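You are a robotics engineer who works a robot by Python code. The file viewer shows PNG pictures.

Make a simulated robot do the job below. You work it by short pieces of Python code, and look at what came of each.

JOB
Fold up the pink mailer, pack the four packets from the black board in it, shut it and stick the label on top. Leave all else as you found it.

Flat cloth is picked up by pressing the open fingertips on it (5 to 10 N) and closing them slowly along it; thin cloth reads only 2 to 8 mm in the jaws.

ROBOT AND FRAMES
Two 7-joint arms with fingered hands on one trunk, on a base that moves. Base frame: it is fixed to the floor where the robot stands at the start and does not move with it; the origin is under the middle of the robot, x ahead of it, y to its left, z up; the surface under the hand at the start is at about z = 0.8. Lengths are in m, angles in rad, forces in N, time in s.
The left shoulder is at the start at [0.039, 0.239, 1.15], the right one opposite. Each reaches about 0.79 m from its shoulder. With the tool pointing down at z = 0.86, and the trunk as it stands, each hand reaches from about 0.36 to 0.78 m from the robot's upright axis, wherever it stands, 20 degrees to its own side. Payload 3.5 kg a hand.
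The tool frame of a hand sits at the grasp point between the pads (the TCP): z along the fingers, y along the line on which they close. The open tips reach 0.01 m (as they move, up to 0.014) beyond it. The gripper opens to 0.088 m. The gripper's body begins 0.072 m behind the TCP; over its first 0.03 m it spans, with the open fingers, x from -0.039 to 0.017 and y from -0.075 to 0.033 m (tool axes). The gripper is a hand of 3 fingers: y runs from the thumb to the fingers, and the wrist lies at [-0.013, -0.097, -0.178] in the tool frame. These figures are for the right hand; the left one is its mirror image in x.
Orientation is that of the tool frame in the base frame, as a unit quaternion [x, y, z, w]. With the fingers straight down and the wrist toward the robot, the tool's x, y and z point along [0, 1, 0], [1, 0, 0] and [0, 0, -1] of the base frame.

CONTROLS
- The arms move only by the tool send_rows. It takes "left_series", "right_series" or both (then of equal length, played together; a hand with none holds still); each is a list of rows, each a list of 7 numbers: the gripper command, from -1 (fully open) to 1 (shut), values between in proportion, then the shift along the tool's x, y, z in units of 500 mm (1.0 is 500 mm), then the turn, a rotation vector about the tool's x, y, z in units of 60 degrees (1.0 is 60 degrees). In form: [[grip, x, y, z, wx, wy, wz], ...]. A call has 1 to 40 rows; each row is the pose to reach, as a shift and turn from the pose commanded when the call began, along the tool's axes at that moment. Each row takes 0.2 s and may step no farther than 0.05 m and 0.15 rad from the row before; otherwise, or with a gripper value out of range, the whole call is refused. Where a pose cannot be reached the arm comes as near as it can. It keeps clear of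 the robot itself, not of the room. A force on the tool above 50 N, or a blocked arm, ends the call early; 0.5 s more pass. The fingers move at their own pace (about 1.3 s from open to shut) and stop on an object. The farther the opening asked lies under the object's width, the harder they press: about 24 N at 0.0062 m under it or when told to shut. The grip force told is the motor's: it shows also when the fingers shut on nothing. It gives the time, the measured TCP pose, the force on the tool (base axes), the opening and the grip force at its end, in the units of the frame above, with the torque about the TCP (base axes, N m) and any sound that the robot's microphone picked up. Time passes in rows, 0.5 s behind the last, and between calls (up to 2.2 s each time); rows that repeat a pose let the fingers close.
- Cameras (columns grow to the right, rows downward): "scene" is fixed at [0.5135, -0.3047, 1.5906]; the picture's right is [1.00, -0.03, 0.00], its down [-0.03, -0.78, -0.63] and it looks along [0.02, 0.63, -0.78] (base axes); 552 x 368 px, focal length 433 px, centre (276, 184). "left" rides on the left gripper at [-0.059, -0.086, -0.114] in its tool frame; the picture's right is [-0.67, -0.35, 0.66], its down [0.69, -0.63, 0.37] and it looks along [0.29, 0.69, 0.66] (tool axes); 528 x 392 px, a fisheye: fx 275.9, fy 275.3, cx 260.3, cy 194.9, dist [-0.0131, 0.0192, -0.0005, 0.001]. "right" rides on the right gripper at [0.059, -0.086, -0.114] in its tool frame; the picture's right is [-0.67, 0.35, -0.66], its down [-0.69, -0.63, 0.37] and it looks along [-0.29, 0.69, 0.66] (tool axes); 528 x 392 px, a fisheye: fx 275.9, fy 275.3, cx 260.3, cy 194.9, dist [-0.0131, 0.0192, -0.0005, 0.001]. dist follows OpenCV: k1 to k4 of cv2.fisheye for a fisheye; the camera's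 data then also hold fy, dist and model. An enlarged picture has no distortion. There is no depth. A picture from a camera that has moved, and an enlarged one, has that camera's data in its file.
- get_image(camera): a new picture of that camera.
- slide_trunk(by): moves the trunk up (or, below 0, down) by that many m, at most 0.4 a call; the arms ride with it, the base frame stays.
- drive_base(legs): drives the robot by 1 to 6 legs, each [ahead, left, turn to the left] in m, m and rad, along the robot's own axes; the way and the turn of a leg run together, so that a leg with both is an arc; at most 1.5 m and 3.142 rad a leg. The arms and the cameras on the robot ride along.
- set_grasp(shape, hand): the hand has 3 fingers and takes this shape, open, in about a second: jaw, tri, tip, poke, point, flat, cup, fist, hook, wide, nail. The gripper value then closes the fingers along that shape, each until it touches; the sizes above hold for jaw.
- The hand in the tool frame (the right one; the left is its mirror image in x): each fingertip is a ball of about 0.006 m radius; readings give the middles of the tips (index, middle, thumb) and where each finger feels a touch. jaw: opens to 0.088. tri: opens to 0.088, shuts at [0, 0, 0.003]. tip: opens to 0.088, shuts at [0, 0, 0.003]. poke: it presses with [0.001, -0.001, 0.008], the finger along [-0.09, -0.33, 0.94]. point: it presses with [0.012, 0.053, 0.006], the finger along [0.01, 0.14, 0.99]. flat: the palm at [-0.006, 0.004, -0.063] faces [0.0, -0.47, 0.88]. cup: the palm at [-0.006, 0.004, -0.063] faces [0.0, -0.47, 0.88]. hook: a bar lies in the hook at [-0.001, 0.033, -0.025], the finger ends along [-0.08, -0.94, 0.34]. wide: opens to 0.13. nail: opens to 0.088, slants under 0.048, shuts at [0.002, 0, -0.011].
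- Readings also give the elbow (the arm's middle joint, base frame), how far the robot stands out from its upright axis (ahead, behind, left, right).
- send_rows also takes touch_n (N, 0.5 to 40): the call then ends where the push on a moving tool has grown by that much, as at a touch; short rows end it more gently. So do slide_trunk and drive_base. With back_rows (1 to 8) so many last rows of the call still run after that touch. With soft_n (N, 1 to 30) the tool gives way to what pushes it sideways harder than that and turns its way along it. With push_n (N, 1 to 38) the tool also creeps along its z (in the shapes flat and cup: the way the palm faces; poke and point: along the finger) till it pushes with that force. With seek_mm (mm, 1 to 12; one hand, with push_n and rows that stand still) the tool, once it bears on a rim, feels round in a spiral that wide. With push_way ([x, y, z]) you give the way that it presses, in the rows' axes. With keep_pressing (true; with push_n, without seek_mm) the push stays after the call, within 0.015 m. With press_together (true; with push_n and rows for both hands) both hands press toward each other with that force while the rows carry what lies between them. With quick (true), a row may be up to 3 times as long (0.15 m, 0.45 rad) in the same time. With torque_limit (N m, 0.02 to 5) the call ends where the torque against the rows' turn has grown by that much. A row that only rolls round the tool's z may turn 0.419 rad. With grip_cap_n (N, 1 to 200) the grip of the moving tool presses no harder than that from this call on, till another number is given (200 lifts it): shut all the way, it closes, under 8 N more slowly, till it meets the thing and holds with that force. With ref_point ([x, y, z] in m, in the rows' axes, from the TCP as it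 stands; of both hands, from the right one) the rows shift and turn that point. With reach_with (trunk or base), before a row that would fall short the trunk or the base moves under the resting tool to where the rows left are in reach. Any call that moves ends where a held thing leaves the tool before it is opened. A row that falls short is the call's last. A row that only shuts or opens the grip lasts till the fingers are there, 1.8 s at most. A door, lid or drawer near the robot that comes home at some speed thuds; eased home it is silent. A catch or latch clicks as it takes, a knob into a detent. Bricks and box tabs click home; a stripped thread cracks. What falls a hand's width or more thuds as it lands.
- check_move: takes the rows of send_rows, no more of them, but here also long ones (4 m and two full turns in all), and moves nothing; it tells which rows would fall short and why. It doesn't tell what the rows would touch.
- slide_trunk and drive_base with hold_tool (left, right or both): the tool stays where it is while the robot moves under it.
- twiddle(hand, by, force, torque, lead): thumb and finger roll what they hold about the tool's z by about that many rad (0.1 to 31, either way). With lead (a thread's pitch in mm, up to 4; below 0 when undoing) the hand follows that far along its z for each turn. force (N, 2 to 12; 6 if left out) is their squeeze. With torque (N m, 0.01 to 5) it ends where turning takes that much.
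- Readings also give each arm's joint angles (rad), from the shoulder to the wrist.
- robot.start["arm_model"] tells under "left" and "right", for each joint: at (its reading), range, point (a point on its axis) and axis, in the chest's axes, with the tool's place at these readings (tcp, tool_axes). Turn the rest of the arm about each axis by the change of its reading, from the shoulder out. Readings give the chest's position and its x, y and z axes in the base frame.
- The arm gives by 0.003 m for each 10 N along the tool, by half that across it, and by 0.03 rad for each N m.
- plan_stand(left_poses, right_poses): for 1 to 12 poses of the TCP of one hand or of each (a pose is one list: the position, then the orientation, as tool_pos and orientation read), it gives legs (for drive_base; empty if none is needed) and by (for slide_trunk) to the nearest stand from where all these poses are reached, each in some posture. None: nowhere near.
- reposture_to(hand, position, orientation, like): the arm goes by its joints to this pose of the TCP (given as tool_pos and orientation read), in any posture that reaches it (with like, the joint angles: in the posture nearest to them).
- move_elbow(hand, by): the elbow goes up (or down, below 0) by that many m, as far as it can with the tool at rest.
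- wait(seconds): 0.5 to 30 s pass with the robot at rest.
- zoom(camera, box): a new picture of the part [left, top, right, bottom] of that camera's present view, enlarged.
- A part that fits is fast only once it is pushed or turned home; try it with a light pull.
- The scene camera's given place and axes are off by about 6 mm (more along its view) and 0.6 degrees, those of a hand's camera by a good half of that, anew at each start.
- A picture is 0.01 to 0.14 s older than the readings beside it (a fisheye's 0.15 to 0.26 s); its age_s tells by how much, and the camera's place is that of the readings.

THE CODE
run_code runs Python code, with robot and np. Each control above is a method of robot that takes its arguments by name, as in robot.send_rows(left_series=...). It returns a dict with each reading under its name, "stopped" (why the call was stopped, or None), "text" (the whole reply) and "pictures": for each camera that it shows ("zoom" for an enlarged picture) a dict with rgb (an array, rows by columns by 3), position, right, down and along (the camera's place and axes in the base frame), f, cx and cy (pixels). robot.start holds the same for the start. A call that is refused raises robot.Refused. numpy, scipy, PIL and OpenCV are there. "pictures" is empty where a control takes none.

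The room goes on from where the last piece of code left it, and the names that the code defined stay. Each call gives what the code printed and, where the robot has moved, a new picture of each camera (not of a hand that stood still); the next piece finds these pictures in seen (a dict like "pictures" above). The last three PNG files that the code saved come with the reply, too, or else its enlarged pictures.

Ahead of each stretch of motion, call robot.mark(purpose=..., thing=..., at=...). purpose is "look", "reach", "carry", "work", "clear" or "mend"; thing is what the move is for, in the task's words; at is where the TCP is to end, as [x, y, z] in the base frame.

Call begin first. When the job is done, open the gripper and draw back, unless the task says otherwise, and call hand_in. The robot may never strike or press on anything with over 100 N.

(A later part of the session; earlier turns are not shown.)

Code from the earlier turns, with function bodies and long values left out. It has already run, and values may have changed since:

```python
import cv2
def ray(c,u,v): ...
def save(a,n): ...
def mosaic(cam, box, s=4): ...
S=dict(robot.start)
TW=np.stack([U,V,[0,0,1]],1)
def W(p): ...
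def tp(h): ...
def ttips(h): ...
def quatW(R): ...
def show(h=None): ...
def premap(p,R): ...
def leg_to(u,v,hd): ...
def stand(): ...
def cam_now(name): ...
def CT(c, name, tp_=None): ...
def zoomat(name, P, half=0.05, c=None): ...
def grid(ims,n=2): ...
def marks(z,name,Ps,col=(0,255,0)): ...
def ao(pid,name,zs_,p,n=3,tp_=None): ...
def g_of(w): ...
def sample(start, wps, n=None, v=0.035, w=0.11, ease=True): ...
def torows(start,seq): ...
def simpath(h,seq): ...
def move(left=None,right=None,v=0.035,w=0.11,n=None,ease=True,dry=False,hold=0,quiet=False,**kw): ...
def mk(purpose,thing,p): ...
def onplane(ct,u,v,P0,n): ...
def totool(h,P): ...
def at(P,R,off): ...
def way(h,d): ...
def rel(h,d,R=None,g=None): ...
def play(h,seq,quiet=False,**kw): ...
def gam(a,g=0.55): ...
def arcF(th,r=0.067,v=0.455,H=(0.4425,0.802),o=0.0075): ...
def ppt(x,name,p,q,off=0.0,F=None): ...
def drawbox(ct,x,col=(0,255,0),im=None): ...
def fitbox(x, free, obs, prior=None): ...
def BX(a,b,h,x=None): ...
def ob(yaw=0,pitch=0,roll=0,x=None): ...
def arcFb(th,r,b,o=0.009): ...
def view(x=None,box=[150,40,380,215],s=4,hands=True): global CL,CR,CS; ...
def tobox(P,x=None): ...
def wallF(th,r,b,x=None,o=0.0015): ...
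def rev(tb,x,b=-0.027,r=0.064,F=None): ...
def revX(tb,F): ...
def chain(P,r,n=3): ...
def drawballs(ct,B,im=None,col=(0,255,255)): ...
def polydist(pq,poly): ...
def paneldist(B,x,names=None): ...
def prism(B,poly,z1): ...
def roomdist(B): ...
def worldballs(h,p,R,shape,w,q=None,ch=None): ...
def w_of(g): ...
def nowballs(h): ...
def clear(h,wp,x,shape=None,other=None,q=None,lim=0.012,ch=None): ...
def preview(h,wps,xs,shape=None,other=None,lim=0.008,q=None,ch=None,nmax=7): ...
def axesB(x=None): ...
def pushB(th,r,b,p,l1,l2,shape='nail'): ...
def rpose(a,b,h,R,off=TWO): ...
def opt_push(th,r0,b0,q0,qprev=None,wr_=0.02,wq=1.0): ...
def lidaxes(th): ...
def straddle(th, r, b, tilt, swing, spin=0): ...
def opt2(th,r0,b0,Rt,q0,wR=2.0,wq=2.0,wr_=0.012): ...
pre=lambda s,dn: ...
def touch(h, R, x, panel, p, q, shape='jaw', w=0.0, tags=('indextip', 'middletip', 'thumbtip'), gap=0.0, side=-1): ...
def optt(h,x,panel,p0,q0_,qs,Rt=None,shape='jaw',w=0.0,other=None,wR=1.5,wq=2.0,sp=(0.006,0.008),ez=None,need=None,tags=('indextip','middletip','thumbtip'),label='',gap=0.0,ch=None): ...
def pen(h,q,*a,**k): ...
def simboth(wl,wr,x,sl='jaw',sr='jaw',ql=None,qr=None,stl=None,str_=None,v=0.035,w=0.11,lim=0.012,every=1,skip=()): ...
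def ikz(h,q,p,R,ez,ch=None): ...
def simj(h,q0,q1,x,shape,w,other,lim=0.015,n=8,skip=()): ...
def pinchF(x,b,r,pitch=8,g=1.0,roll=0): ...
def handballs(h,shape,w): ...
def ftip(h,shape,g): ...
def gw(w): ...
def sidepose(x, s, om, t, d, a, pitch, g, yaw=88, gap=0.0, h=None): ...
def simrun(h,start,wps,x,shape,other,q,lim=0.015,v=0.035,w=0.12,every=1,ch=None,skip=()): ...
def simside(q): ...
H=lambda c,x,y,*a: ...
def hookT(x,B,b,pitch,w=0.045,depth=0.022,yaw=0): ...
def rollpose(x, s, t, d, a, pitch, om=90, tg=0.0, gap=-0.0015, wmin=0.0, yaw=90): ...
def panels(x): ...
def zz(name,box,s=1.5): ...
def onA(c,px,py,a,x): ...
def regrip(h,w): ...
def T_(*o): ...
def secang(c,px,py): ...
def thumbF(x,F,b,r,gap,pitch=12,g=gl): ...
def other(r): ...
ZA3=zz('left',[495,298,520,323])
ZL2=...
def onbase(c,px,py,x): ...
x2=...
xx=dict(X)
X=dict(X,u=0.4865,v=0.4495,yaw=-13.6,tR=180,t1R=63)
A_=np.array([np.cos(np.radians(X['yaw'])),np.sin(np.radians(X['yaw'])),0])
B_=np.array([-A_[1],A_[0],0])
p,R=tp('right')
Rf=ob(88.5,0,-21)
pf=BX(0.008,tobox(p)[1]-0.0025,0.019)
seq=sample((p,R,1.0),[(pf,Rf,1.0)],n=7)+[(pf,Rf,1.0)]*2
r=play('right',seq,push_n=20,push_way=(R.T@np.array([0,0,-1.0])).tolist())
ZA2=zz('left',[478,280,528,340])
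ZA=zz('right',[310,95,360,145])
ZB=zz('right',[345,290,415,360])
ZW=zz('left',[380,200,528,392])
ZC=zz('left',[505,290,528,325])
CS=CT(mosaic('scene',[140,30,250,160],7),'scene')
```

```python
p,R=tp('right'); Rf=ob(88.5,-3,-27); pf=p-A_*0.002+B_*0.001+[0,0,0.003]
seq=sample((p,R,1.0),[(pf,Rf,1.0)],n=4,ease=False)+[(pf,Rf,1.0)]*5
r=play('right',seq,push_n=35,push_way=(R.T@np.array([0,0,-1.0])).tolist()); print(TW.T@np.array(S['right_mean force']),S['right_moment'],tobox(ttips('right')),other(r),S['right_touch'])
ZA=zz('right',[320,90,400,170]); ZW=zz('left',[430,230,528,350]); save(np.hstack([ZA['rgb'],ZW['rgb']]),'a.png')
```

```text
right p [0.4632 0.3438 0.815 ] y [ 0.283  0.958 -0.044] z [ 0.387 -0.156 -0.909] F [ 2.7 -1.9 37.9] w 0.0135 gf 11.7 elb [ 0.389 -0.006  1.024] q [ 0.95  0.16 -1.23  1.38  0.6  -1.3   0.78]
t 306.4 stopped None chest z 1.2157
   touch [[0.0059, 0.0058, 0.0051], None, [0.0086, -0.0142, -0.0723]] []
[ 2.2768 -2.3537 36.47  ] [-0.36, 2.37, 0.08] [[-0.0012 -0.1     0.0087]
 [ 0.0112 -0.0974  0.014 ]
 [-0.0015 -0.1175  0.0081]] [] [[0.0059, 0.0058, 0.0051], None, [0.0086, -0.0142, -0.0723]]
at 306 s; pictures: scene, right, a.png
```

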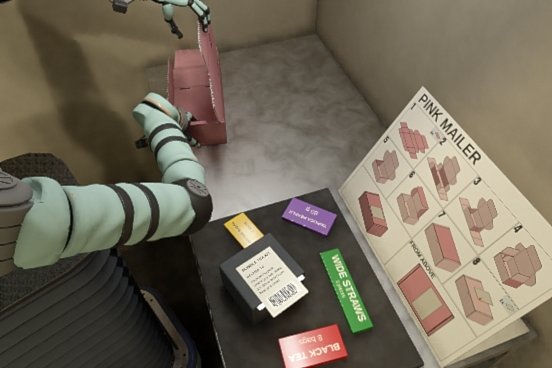

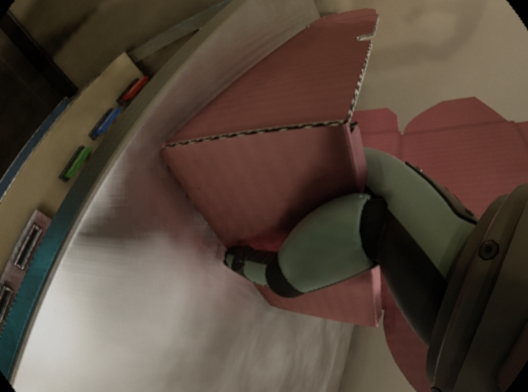

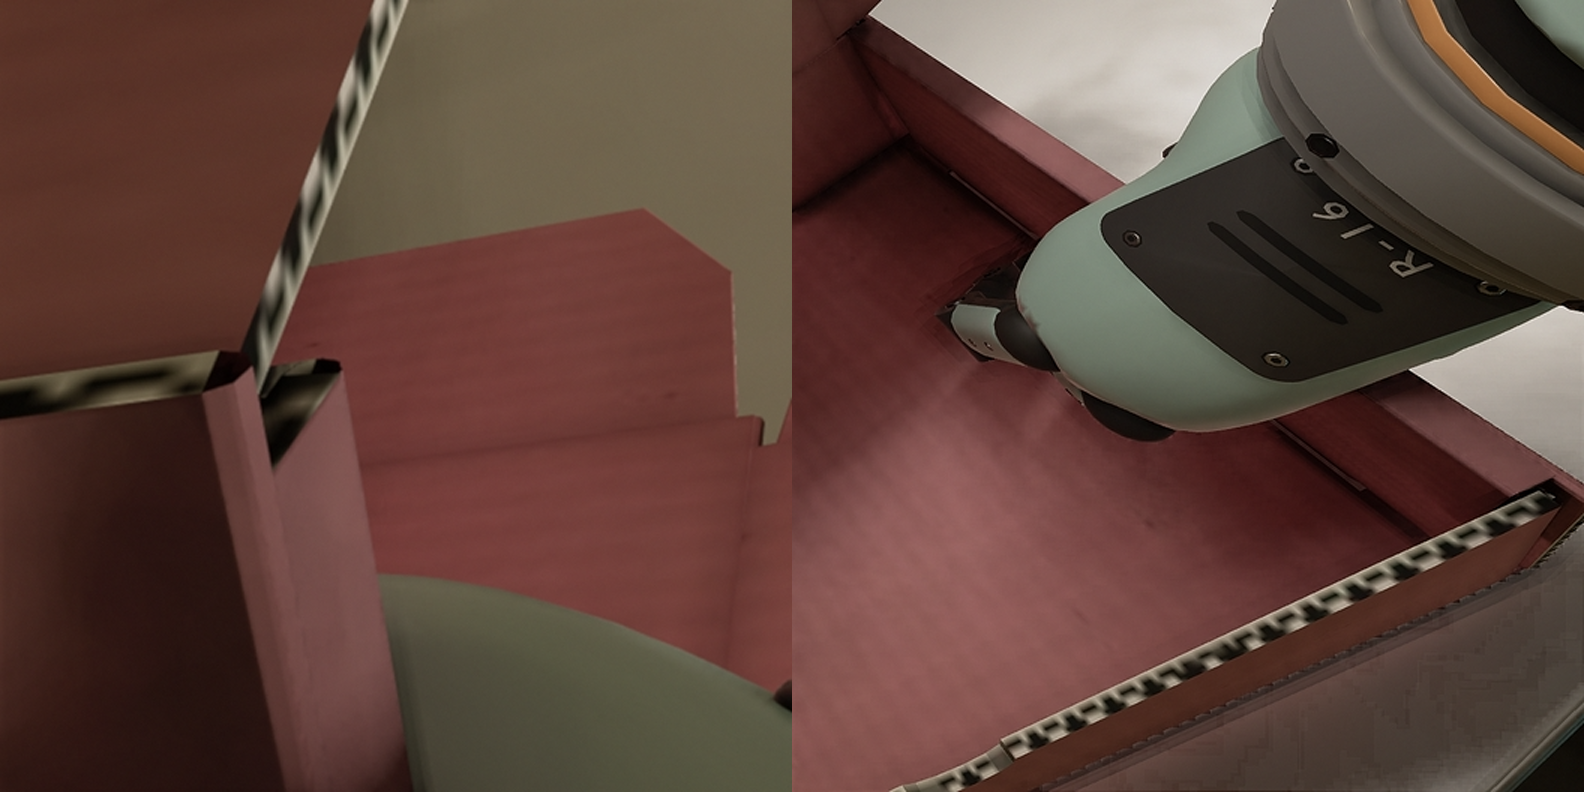

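```python
import inspect
print(X)
show('left');show('right')
```

```text
{'u': 0.4865, 'v': 0.4495, 'z': 0.8032, 'yaw': -13.6, 'F': 91, 'pitch': 0, 'roll': 0, 'B': 90, 'lid': 7, 'eBR': 90, 'eFR': 92, 'oR': 90, 'tR': 180, 'tuck': 2, 't1R': 63}
left p [0.5063 0.4387 1.0605] y [ 0.941 -0.238  0.241] z [ 0.233 -0.064 -0.97 ] F [ 0.3 -0.2 -0.1] w 0.0462 gf 0.0 elb [0.127 0.62  1.158] q [ 0.97  1.07 -0.73  1.91  1.37 -1.11  0.73]
t 306.4 stopped None chest z 1.2157
right p [0.4632 0.3438 0.815 ] y [ 0.283  0.958 -0.044] z [ 0.387 -0.156 -0.909] F [ 2.7 -1.9 37.9] w 0.0135 gf 11.7 elb [ 0.389 -0.006  1.024] q [ 0.95  0.16 -1.23  1.38  0.6  -1.3   0.78]
t 306.4 stopped None chest z 1.2157
at 306 s; pictures: none, as the robot has not moved
```

```python
view(X)
z=zoomat('scene',BX(0,-0.107,0.05),0.09); save(cv2.resize(z['rgb'],None,fx=2,fy=2,interpolation=cv2.INTER_CUBIC),'c.png')
```

```text
at 306 s; pictures: a.png, b.png, c.png
```

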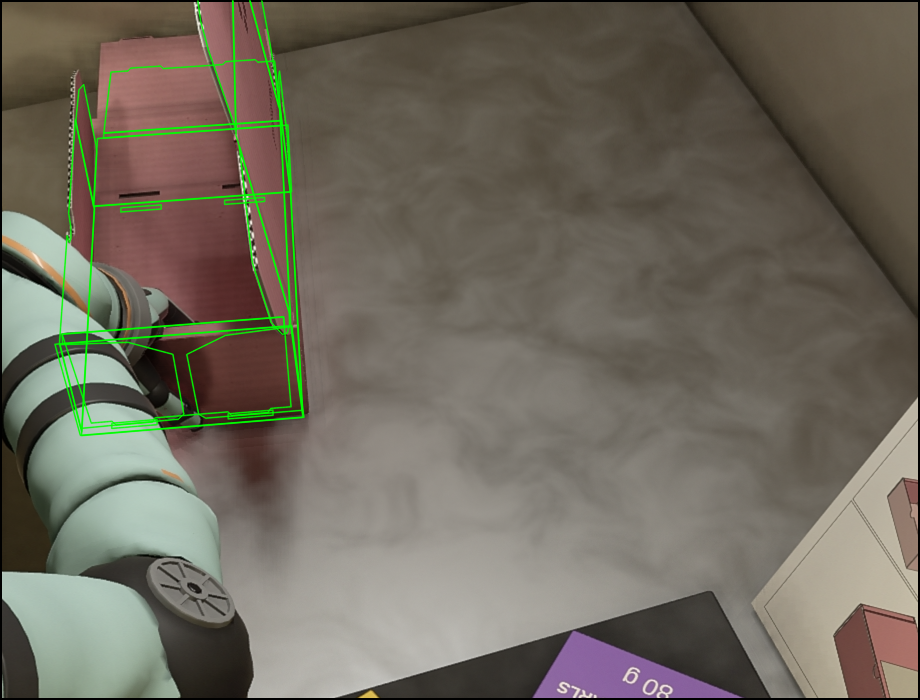

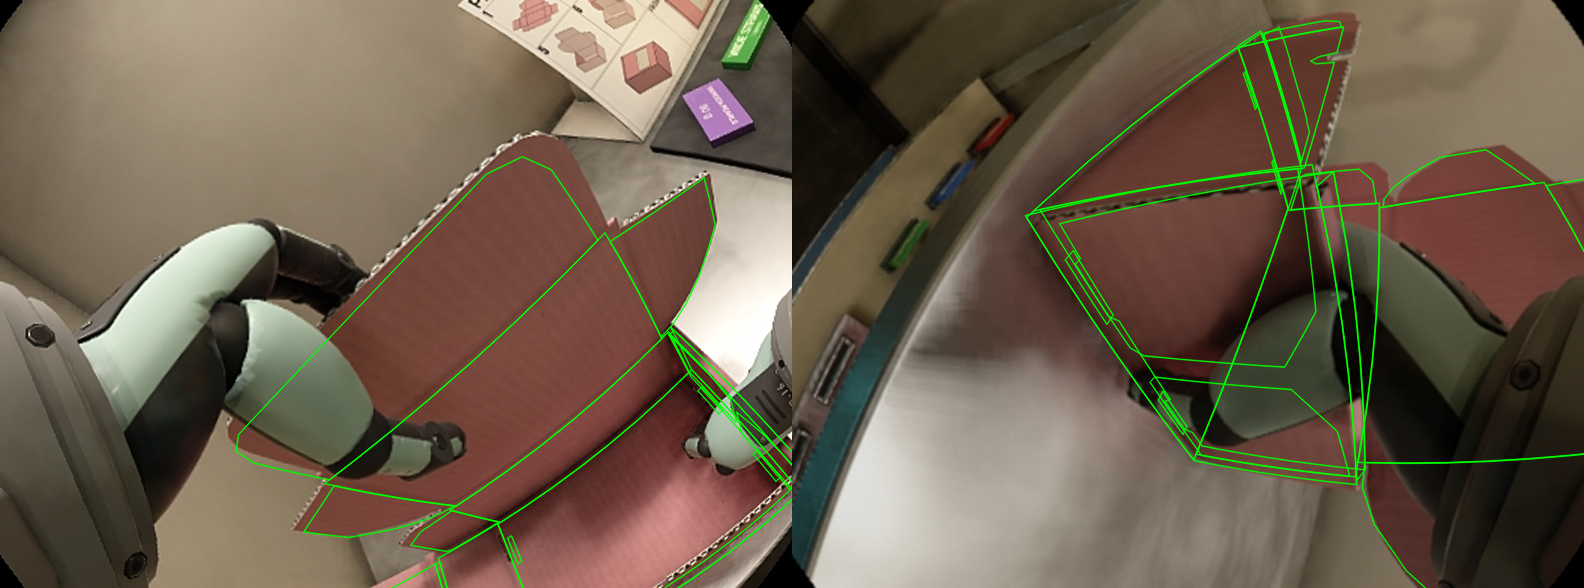

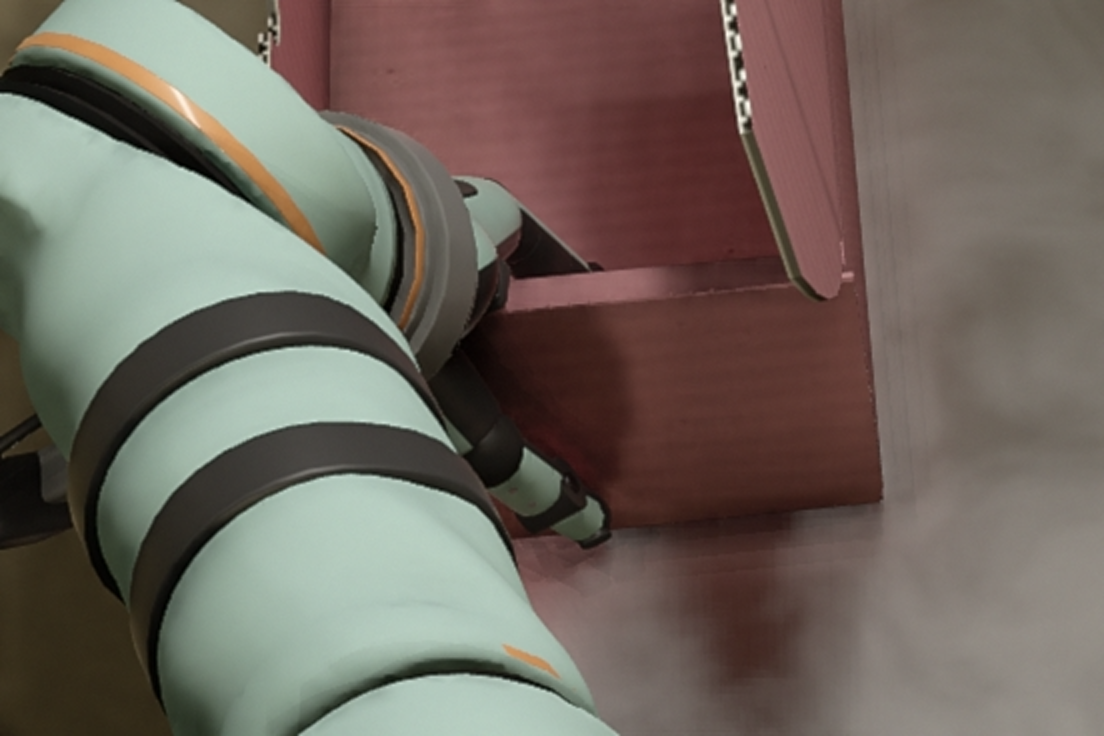

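```python
z1=zoomat('right',BX(-0.066,-0.109,0.075),0.022); save(cv2.resize(z1['rgb'],None,fx=2,fy=2,interpolation=cv2.INTER_CUBIC),'a.png')
z2=zoomat('left',BX(-0.01,-0.107,0.02),0.09); save(cv2.resize(z2['rgb'],None,fx=2,fy=2,interpolation=cv2.INTER_CUBIC),'b.png')
z3=zoomat('right',BX(-0.066,-0.109,0.04),0.06); save(cv2.resize(z3['rgb'],None,fx=2,fy=2,interpolation=cv2.INTER_CUBIC),'c.png')
print(z1['rgb'].shape, tobox(CT(z1,'right')['position']), tobox(CT(z2,'left')['position']))
```

```text
(528, 528, 3) [-0.1015 -0.1818  0.0937] [-0.0861 -0.065   0.3477]
at 306 s; pictures: a.png, b.png, c.png
```

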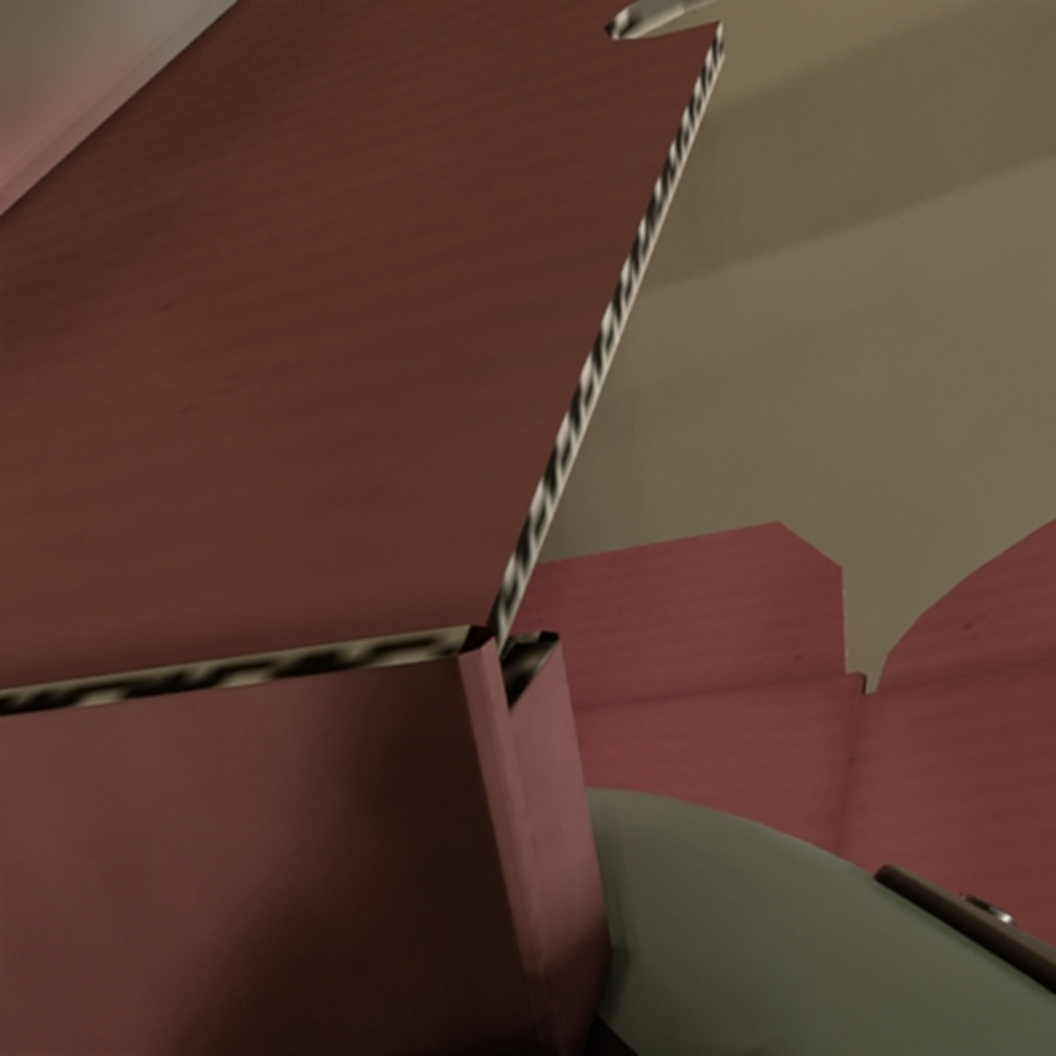

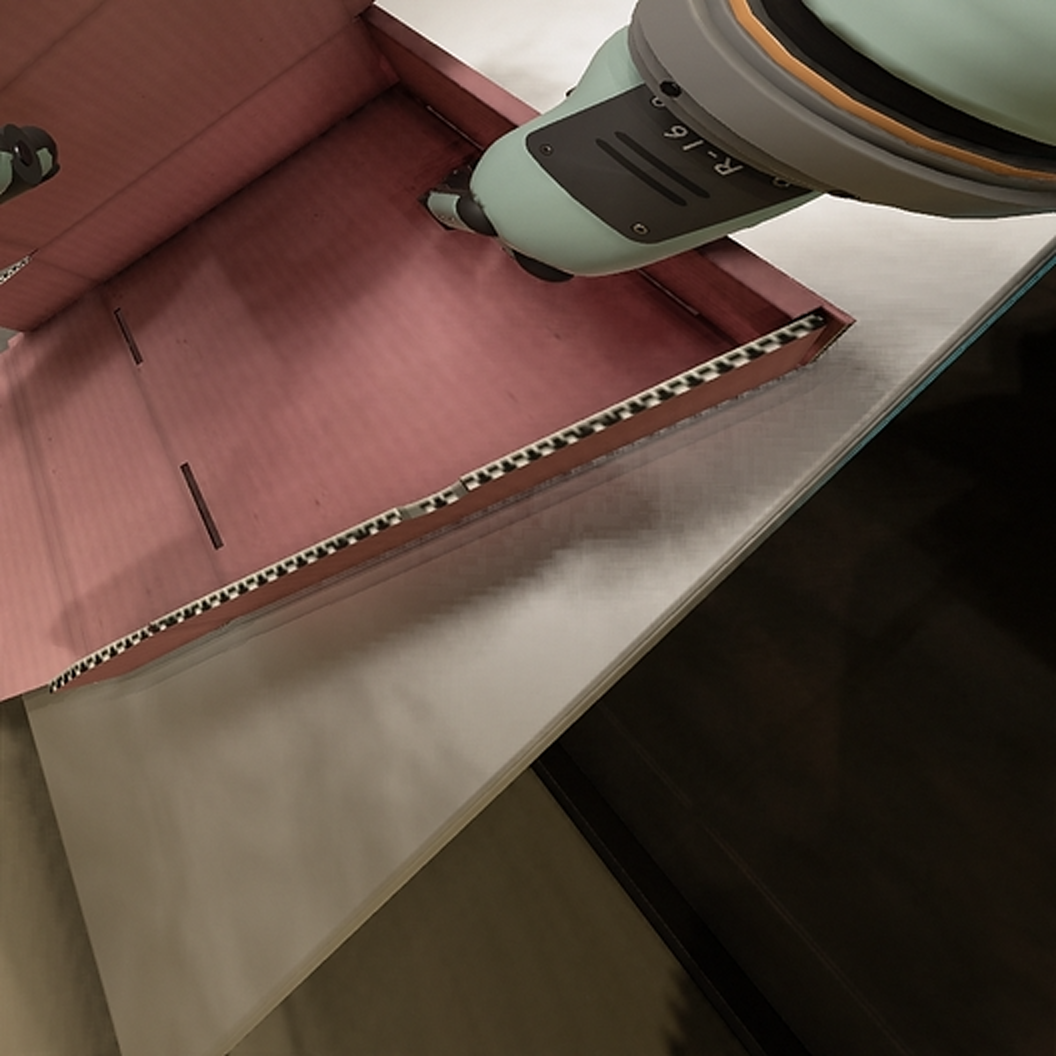

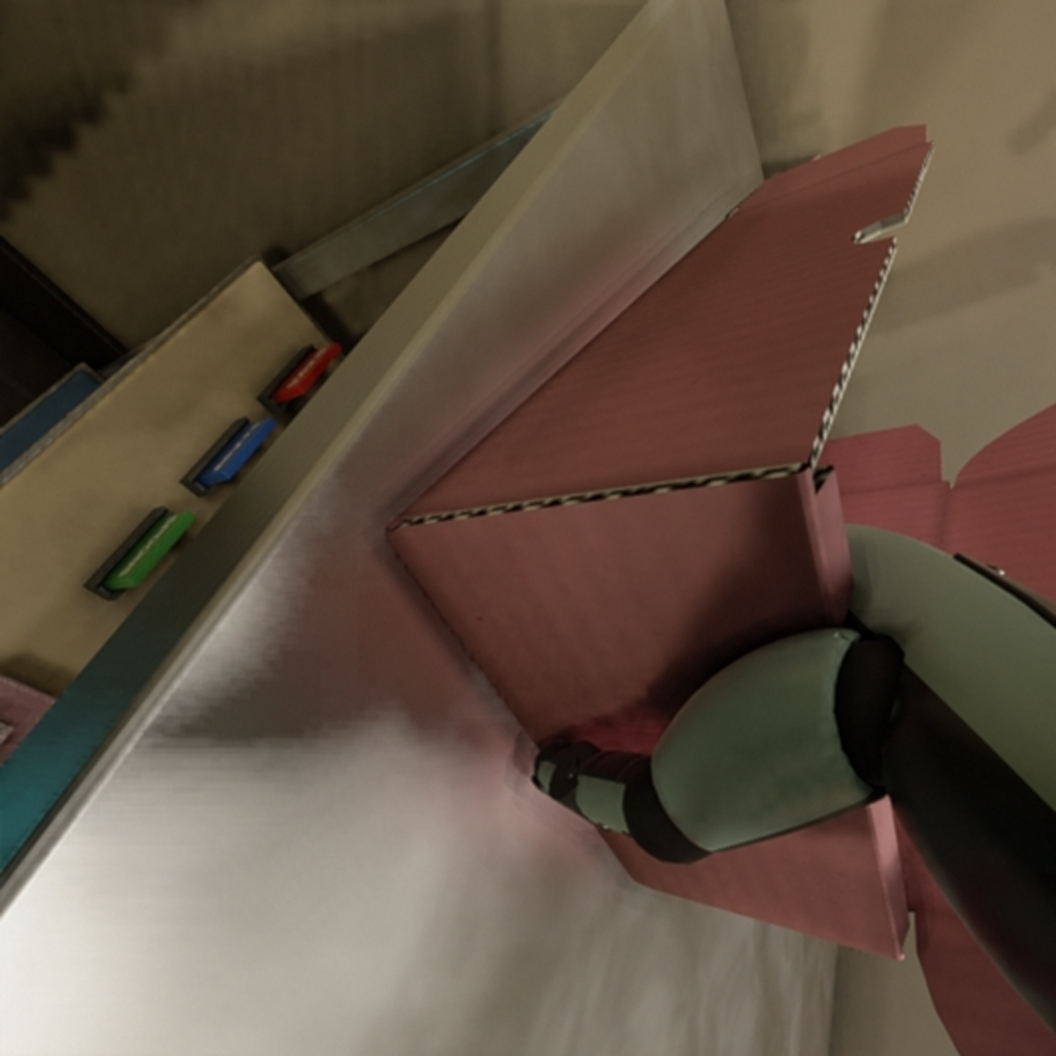

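```python
c=CT(z2,'left'); P1=c['position']+ray(c,826/2,318/2)*0.28; P2=c['position']+ray(c,375/2,20/2)*0.31; P3=c['position']+ray(c,665/2,295/2)*0.35; P4=c['position']+ray(c,450/2,125/2)*0.37
def big(z,s=2): return cv2.resize(z['rgb'],None,fx=s,fy=s,interpolation=cv2.INTER_CUBIC)
def enh(a,g=0.6):
    a=a.astype(float); lo,hi=np.percentile(a,0.5),np.percentile(a,99.5); return (np.clip((a-lo)/(hi-lo),0,1)**g*255).astype(np.uint8)
za=zoomat('left',P1,0.02); zb=zoomat('left',P2,0.025); zc=zoomat('left',P3,0.025); zd=zoomat('left',P4,0.025)
save(np.hstack([enh(big(za,1.5)),enh(big(zb,1.5))]),'a.png'); save(np.hstack([enh(big(zc,1.5)),enh(big(zd,1.5))]),'b.png')
c=CT(z1,'right'); P=c['position']+ray(c,510/2,660/2)*0.08
ze=zoomat('right',P,0.008); save(enh(big(ze,2)),'c.png')
```

```text
at 306 s; pictures: a.png, b.png, c.png
```

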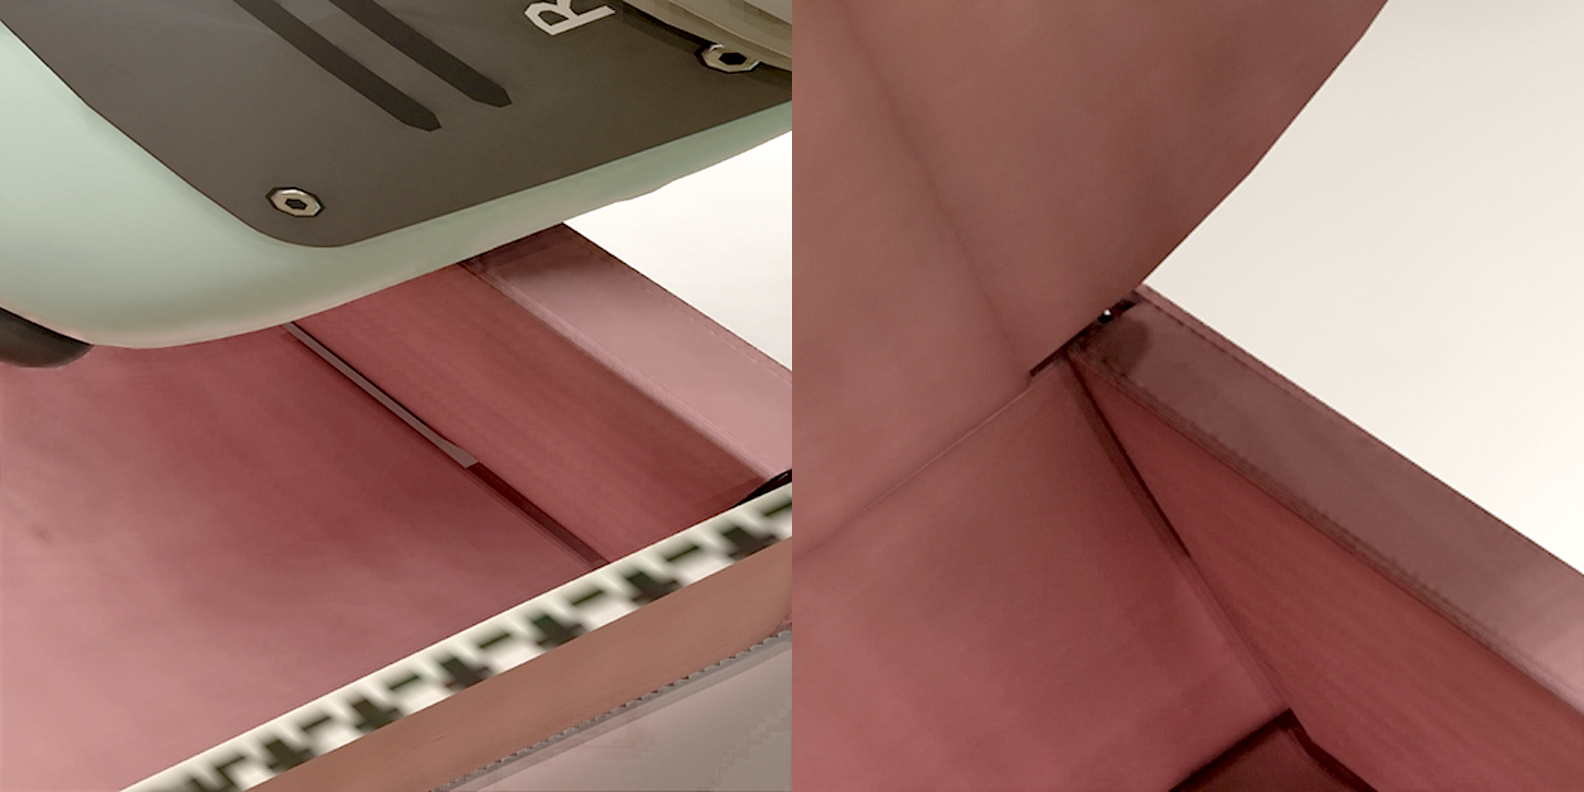

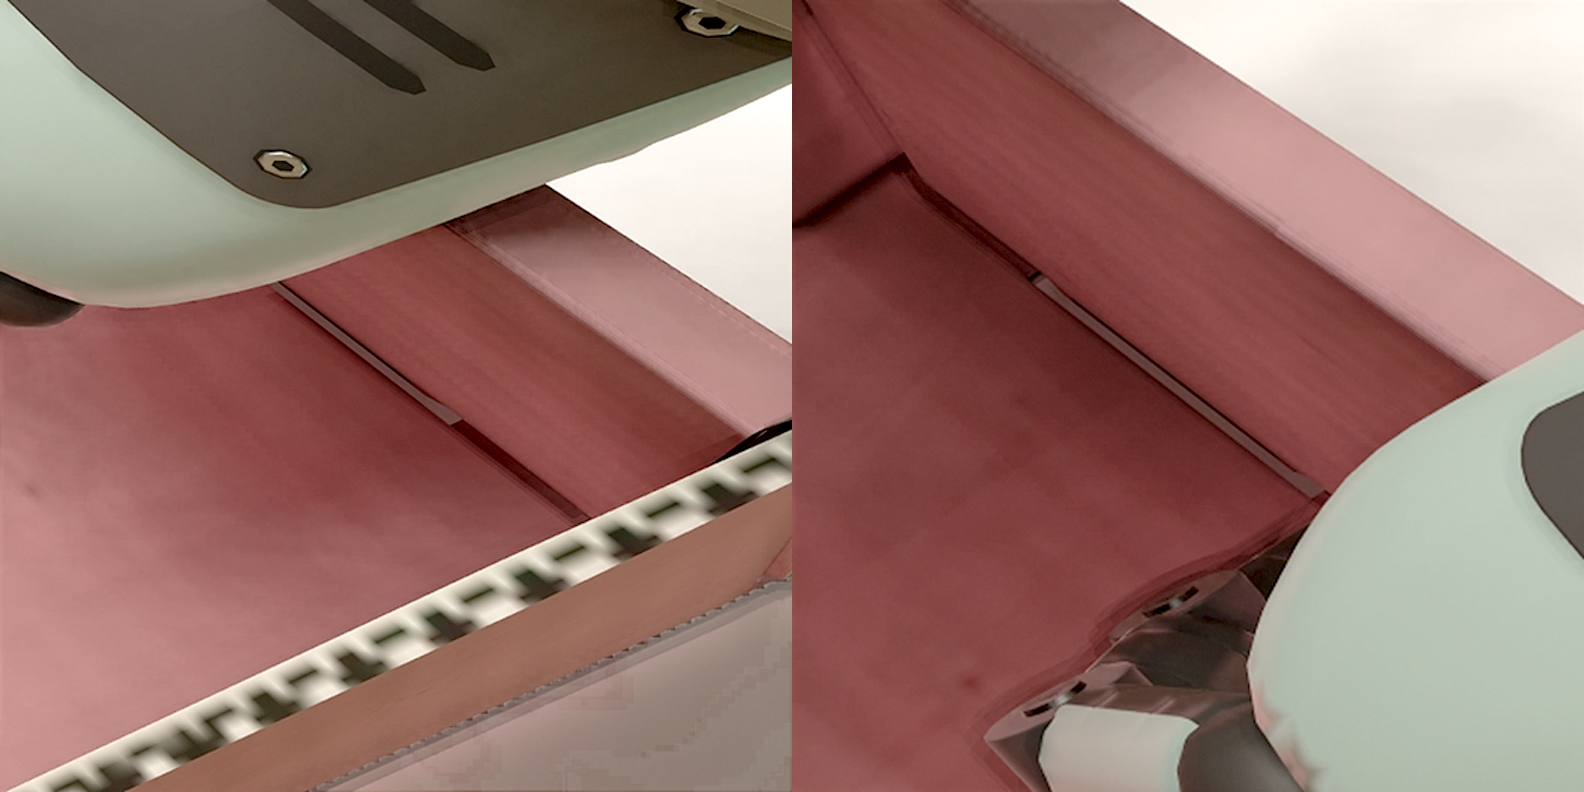

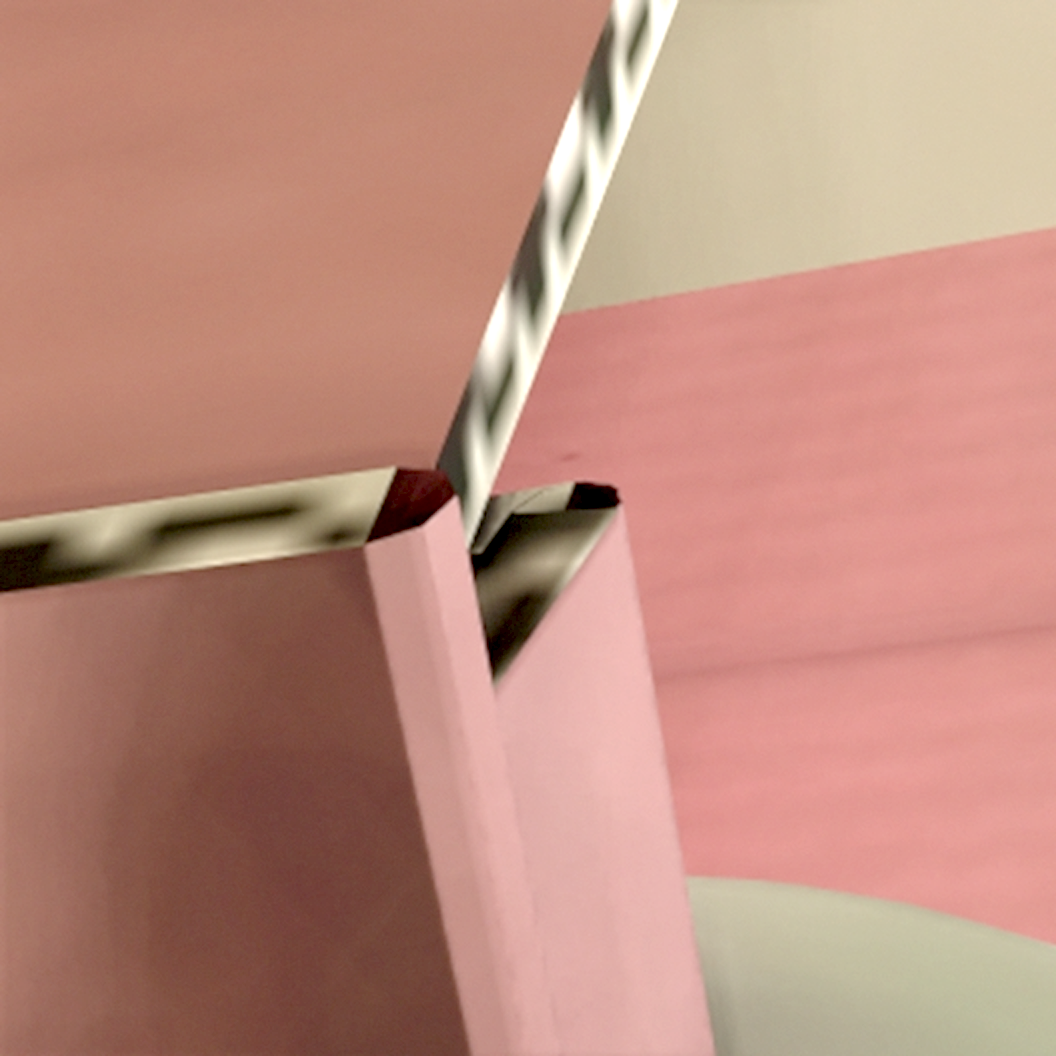

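```python
def cs(z,name,s=2):
    c=CT(z,name); c=dict(c,rgb=cv2.resize(z['rgb'],None,fx=s,fy=s,interpolation=cv2.INTER_CUBIC),f=c['f']*s,cx=(c['cx']+0.5)*s-0.5,cy=(c['cy']+0.5)*s-0.5)
    if c.get('fy') is not None: c['fy']=c['fy']*s
    return c
cl=cs(z2,'left'); cr=cs(z3,'right'); csc=cs(z,'scene')
obs=[(cl,185,464,'base',-0.0225,0.107),(cl,218,547,'base',-0.051,0.107),(cl,117,309,'base',0.051,0.107),(cl,141,364,'base',0.0225,0.107),
(CS,119,195,'base',-0.051,0.107),(CS,160,192,'base',-0.0225,0.107),(CS,222,187,'base',0.0225,0.107),
(cr,392,528,'oR',0.0,-0.0698,-0.003),(cr,800,474,'oR',0.0787,-0.0698,-0.003),(cr,897,958,'oR',0.0787,0.0698,-0.003),
(csc,883,499,'oR',0.0,0.0698,-0.003),(csc,853,282,'oR',0.0787,0.0698,-0.003),(cl,855,322,'oR',0.0787,-0.0698,-0.003),(cl,432,503,'F',0.0763-0.012,0,-0.0015)]
X1=fitbox(X,['u','v','z','yaw','roll','pitch','oR','F'],obs[:-1],{'pitch':(0,1),'F':(91,1)})
print(ttips('right'), [tobox(p) for p in ttips('right')])
save(drawbox(cl,X1),'a.png'); save(drawbox(cr,X1),'b.png'); save(drawbox(CS,X1),'c.png')
```

```text
{'u': 0.4894, 'v': 0.4504, 'z': 0.8093, 'yaw': -13.0, 'F': 91.0, 'pitch': -0.2, 'roll': 3.0, 'B': 90, 'lid': 7, 'eBR': 90, 'eFR': 92, 'oR': 91.7, 'tR': 180, 'tuck': 2, 't1R': 63} res mm [1.9 1.2 0.8 0.8 0.6 0.2 1.4 3.3 1.5 0.9 2.6 0.9 0.6]
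[[0.4618 0.3526 0.8119]
 [0.4745 0.3522 0.8172]
 [0.4574 0.3356 0.8113]] [array([-0.0012, -0.1   ,  0.0087]), array([ 0.0112, -0.0974,  0.014 ]), array([-0.0015, -0.1175,  0.0081])]
at 306 s; pictures: a.png, b.png, c.png
```

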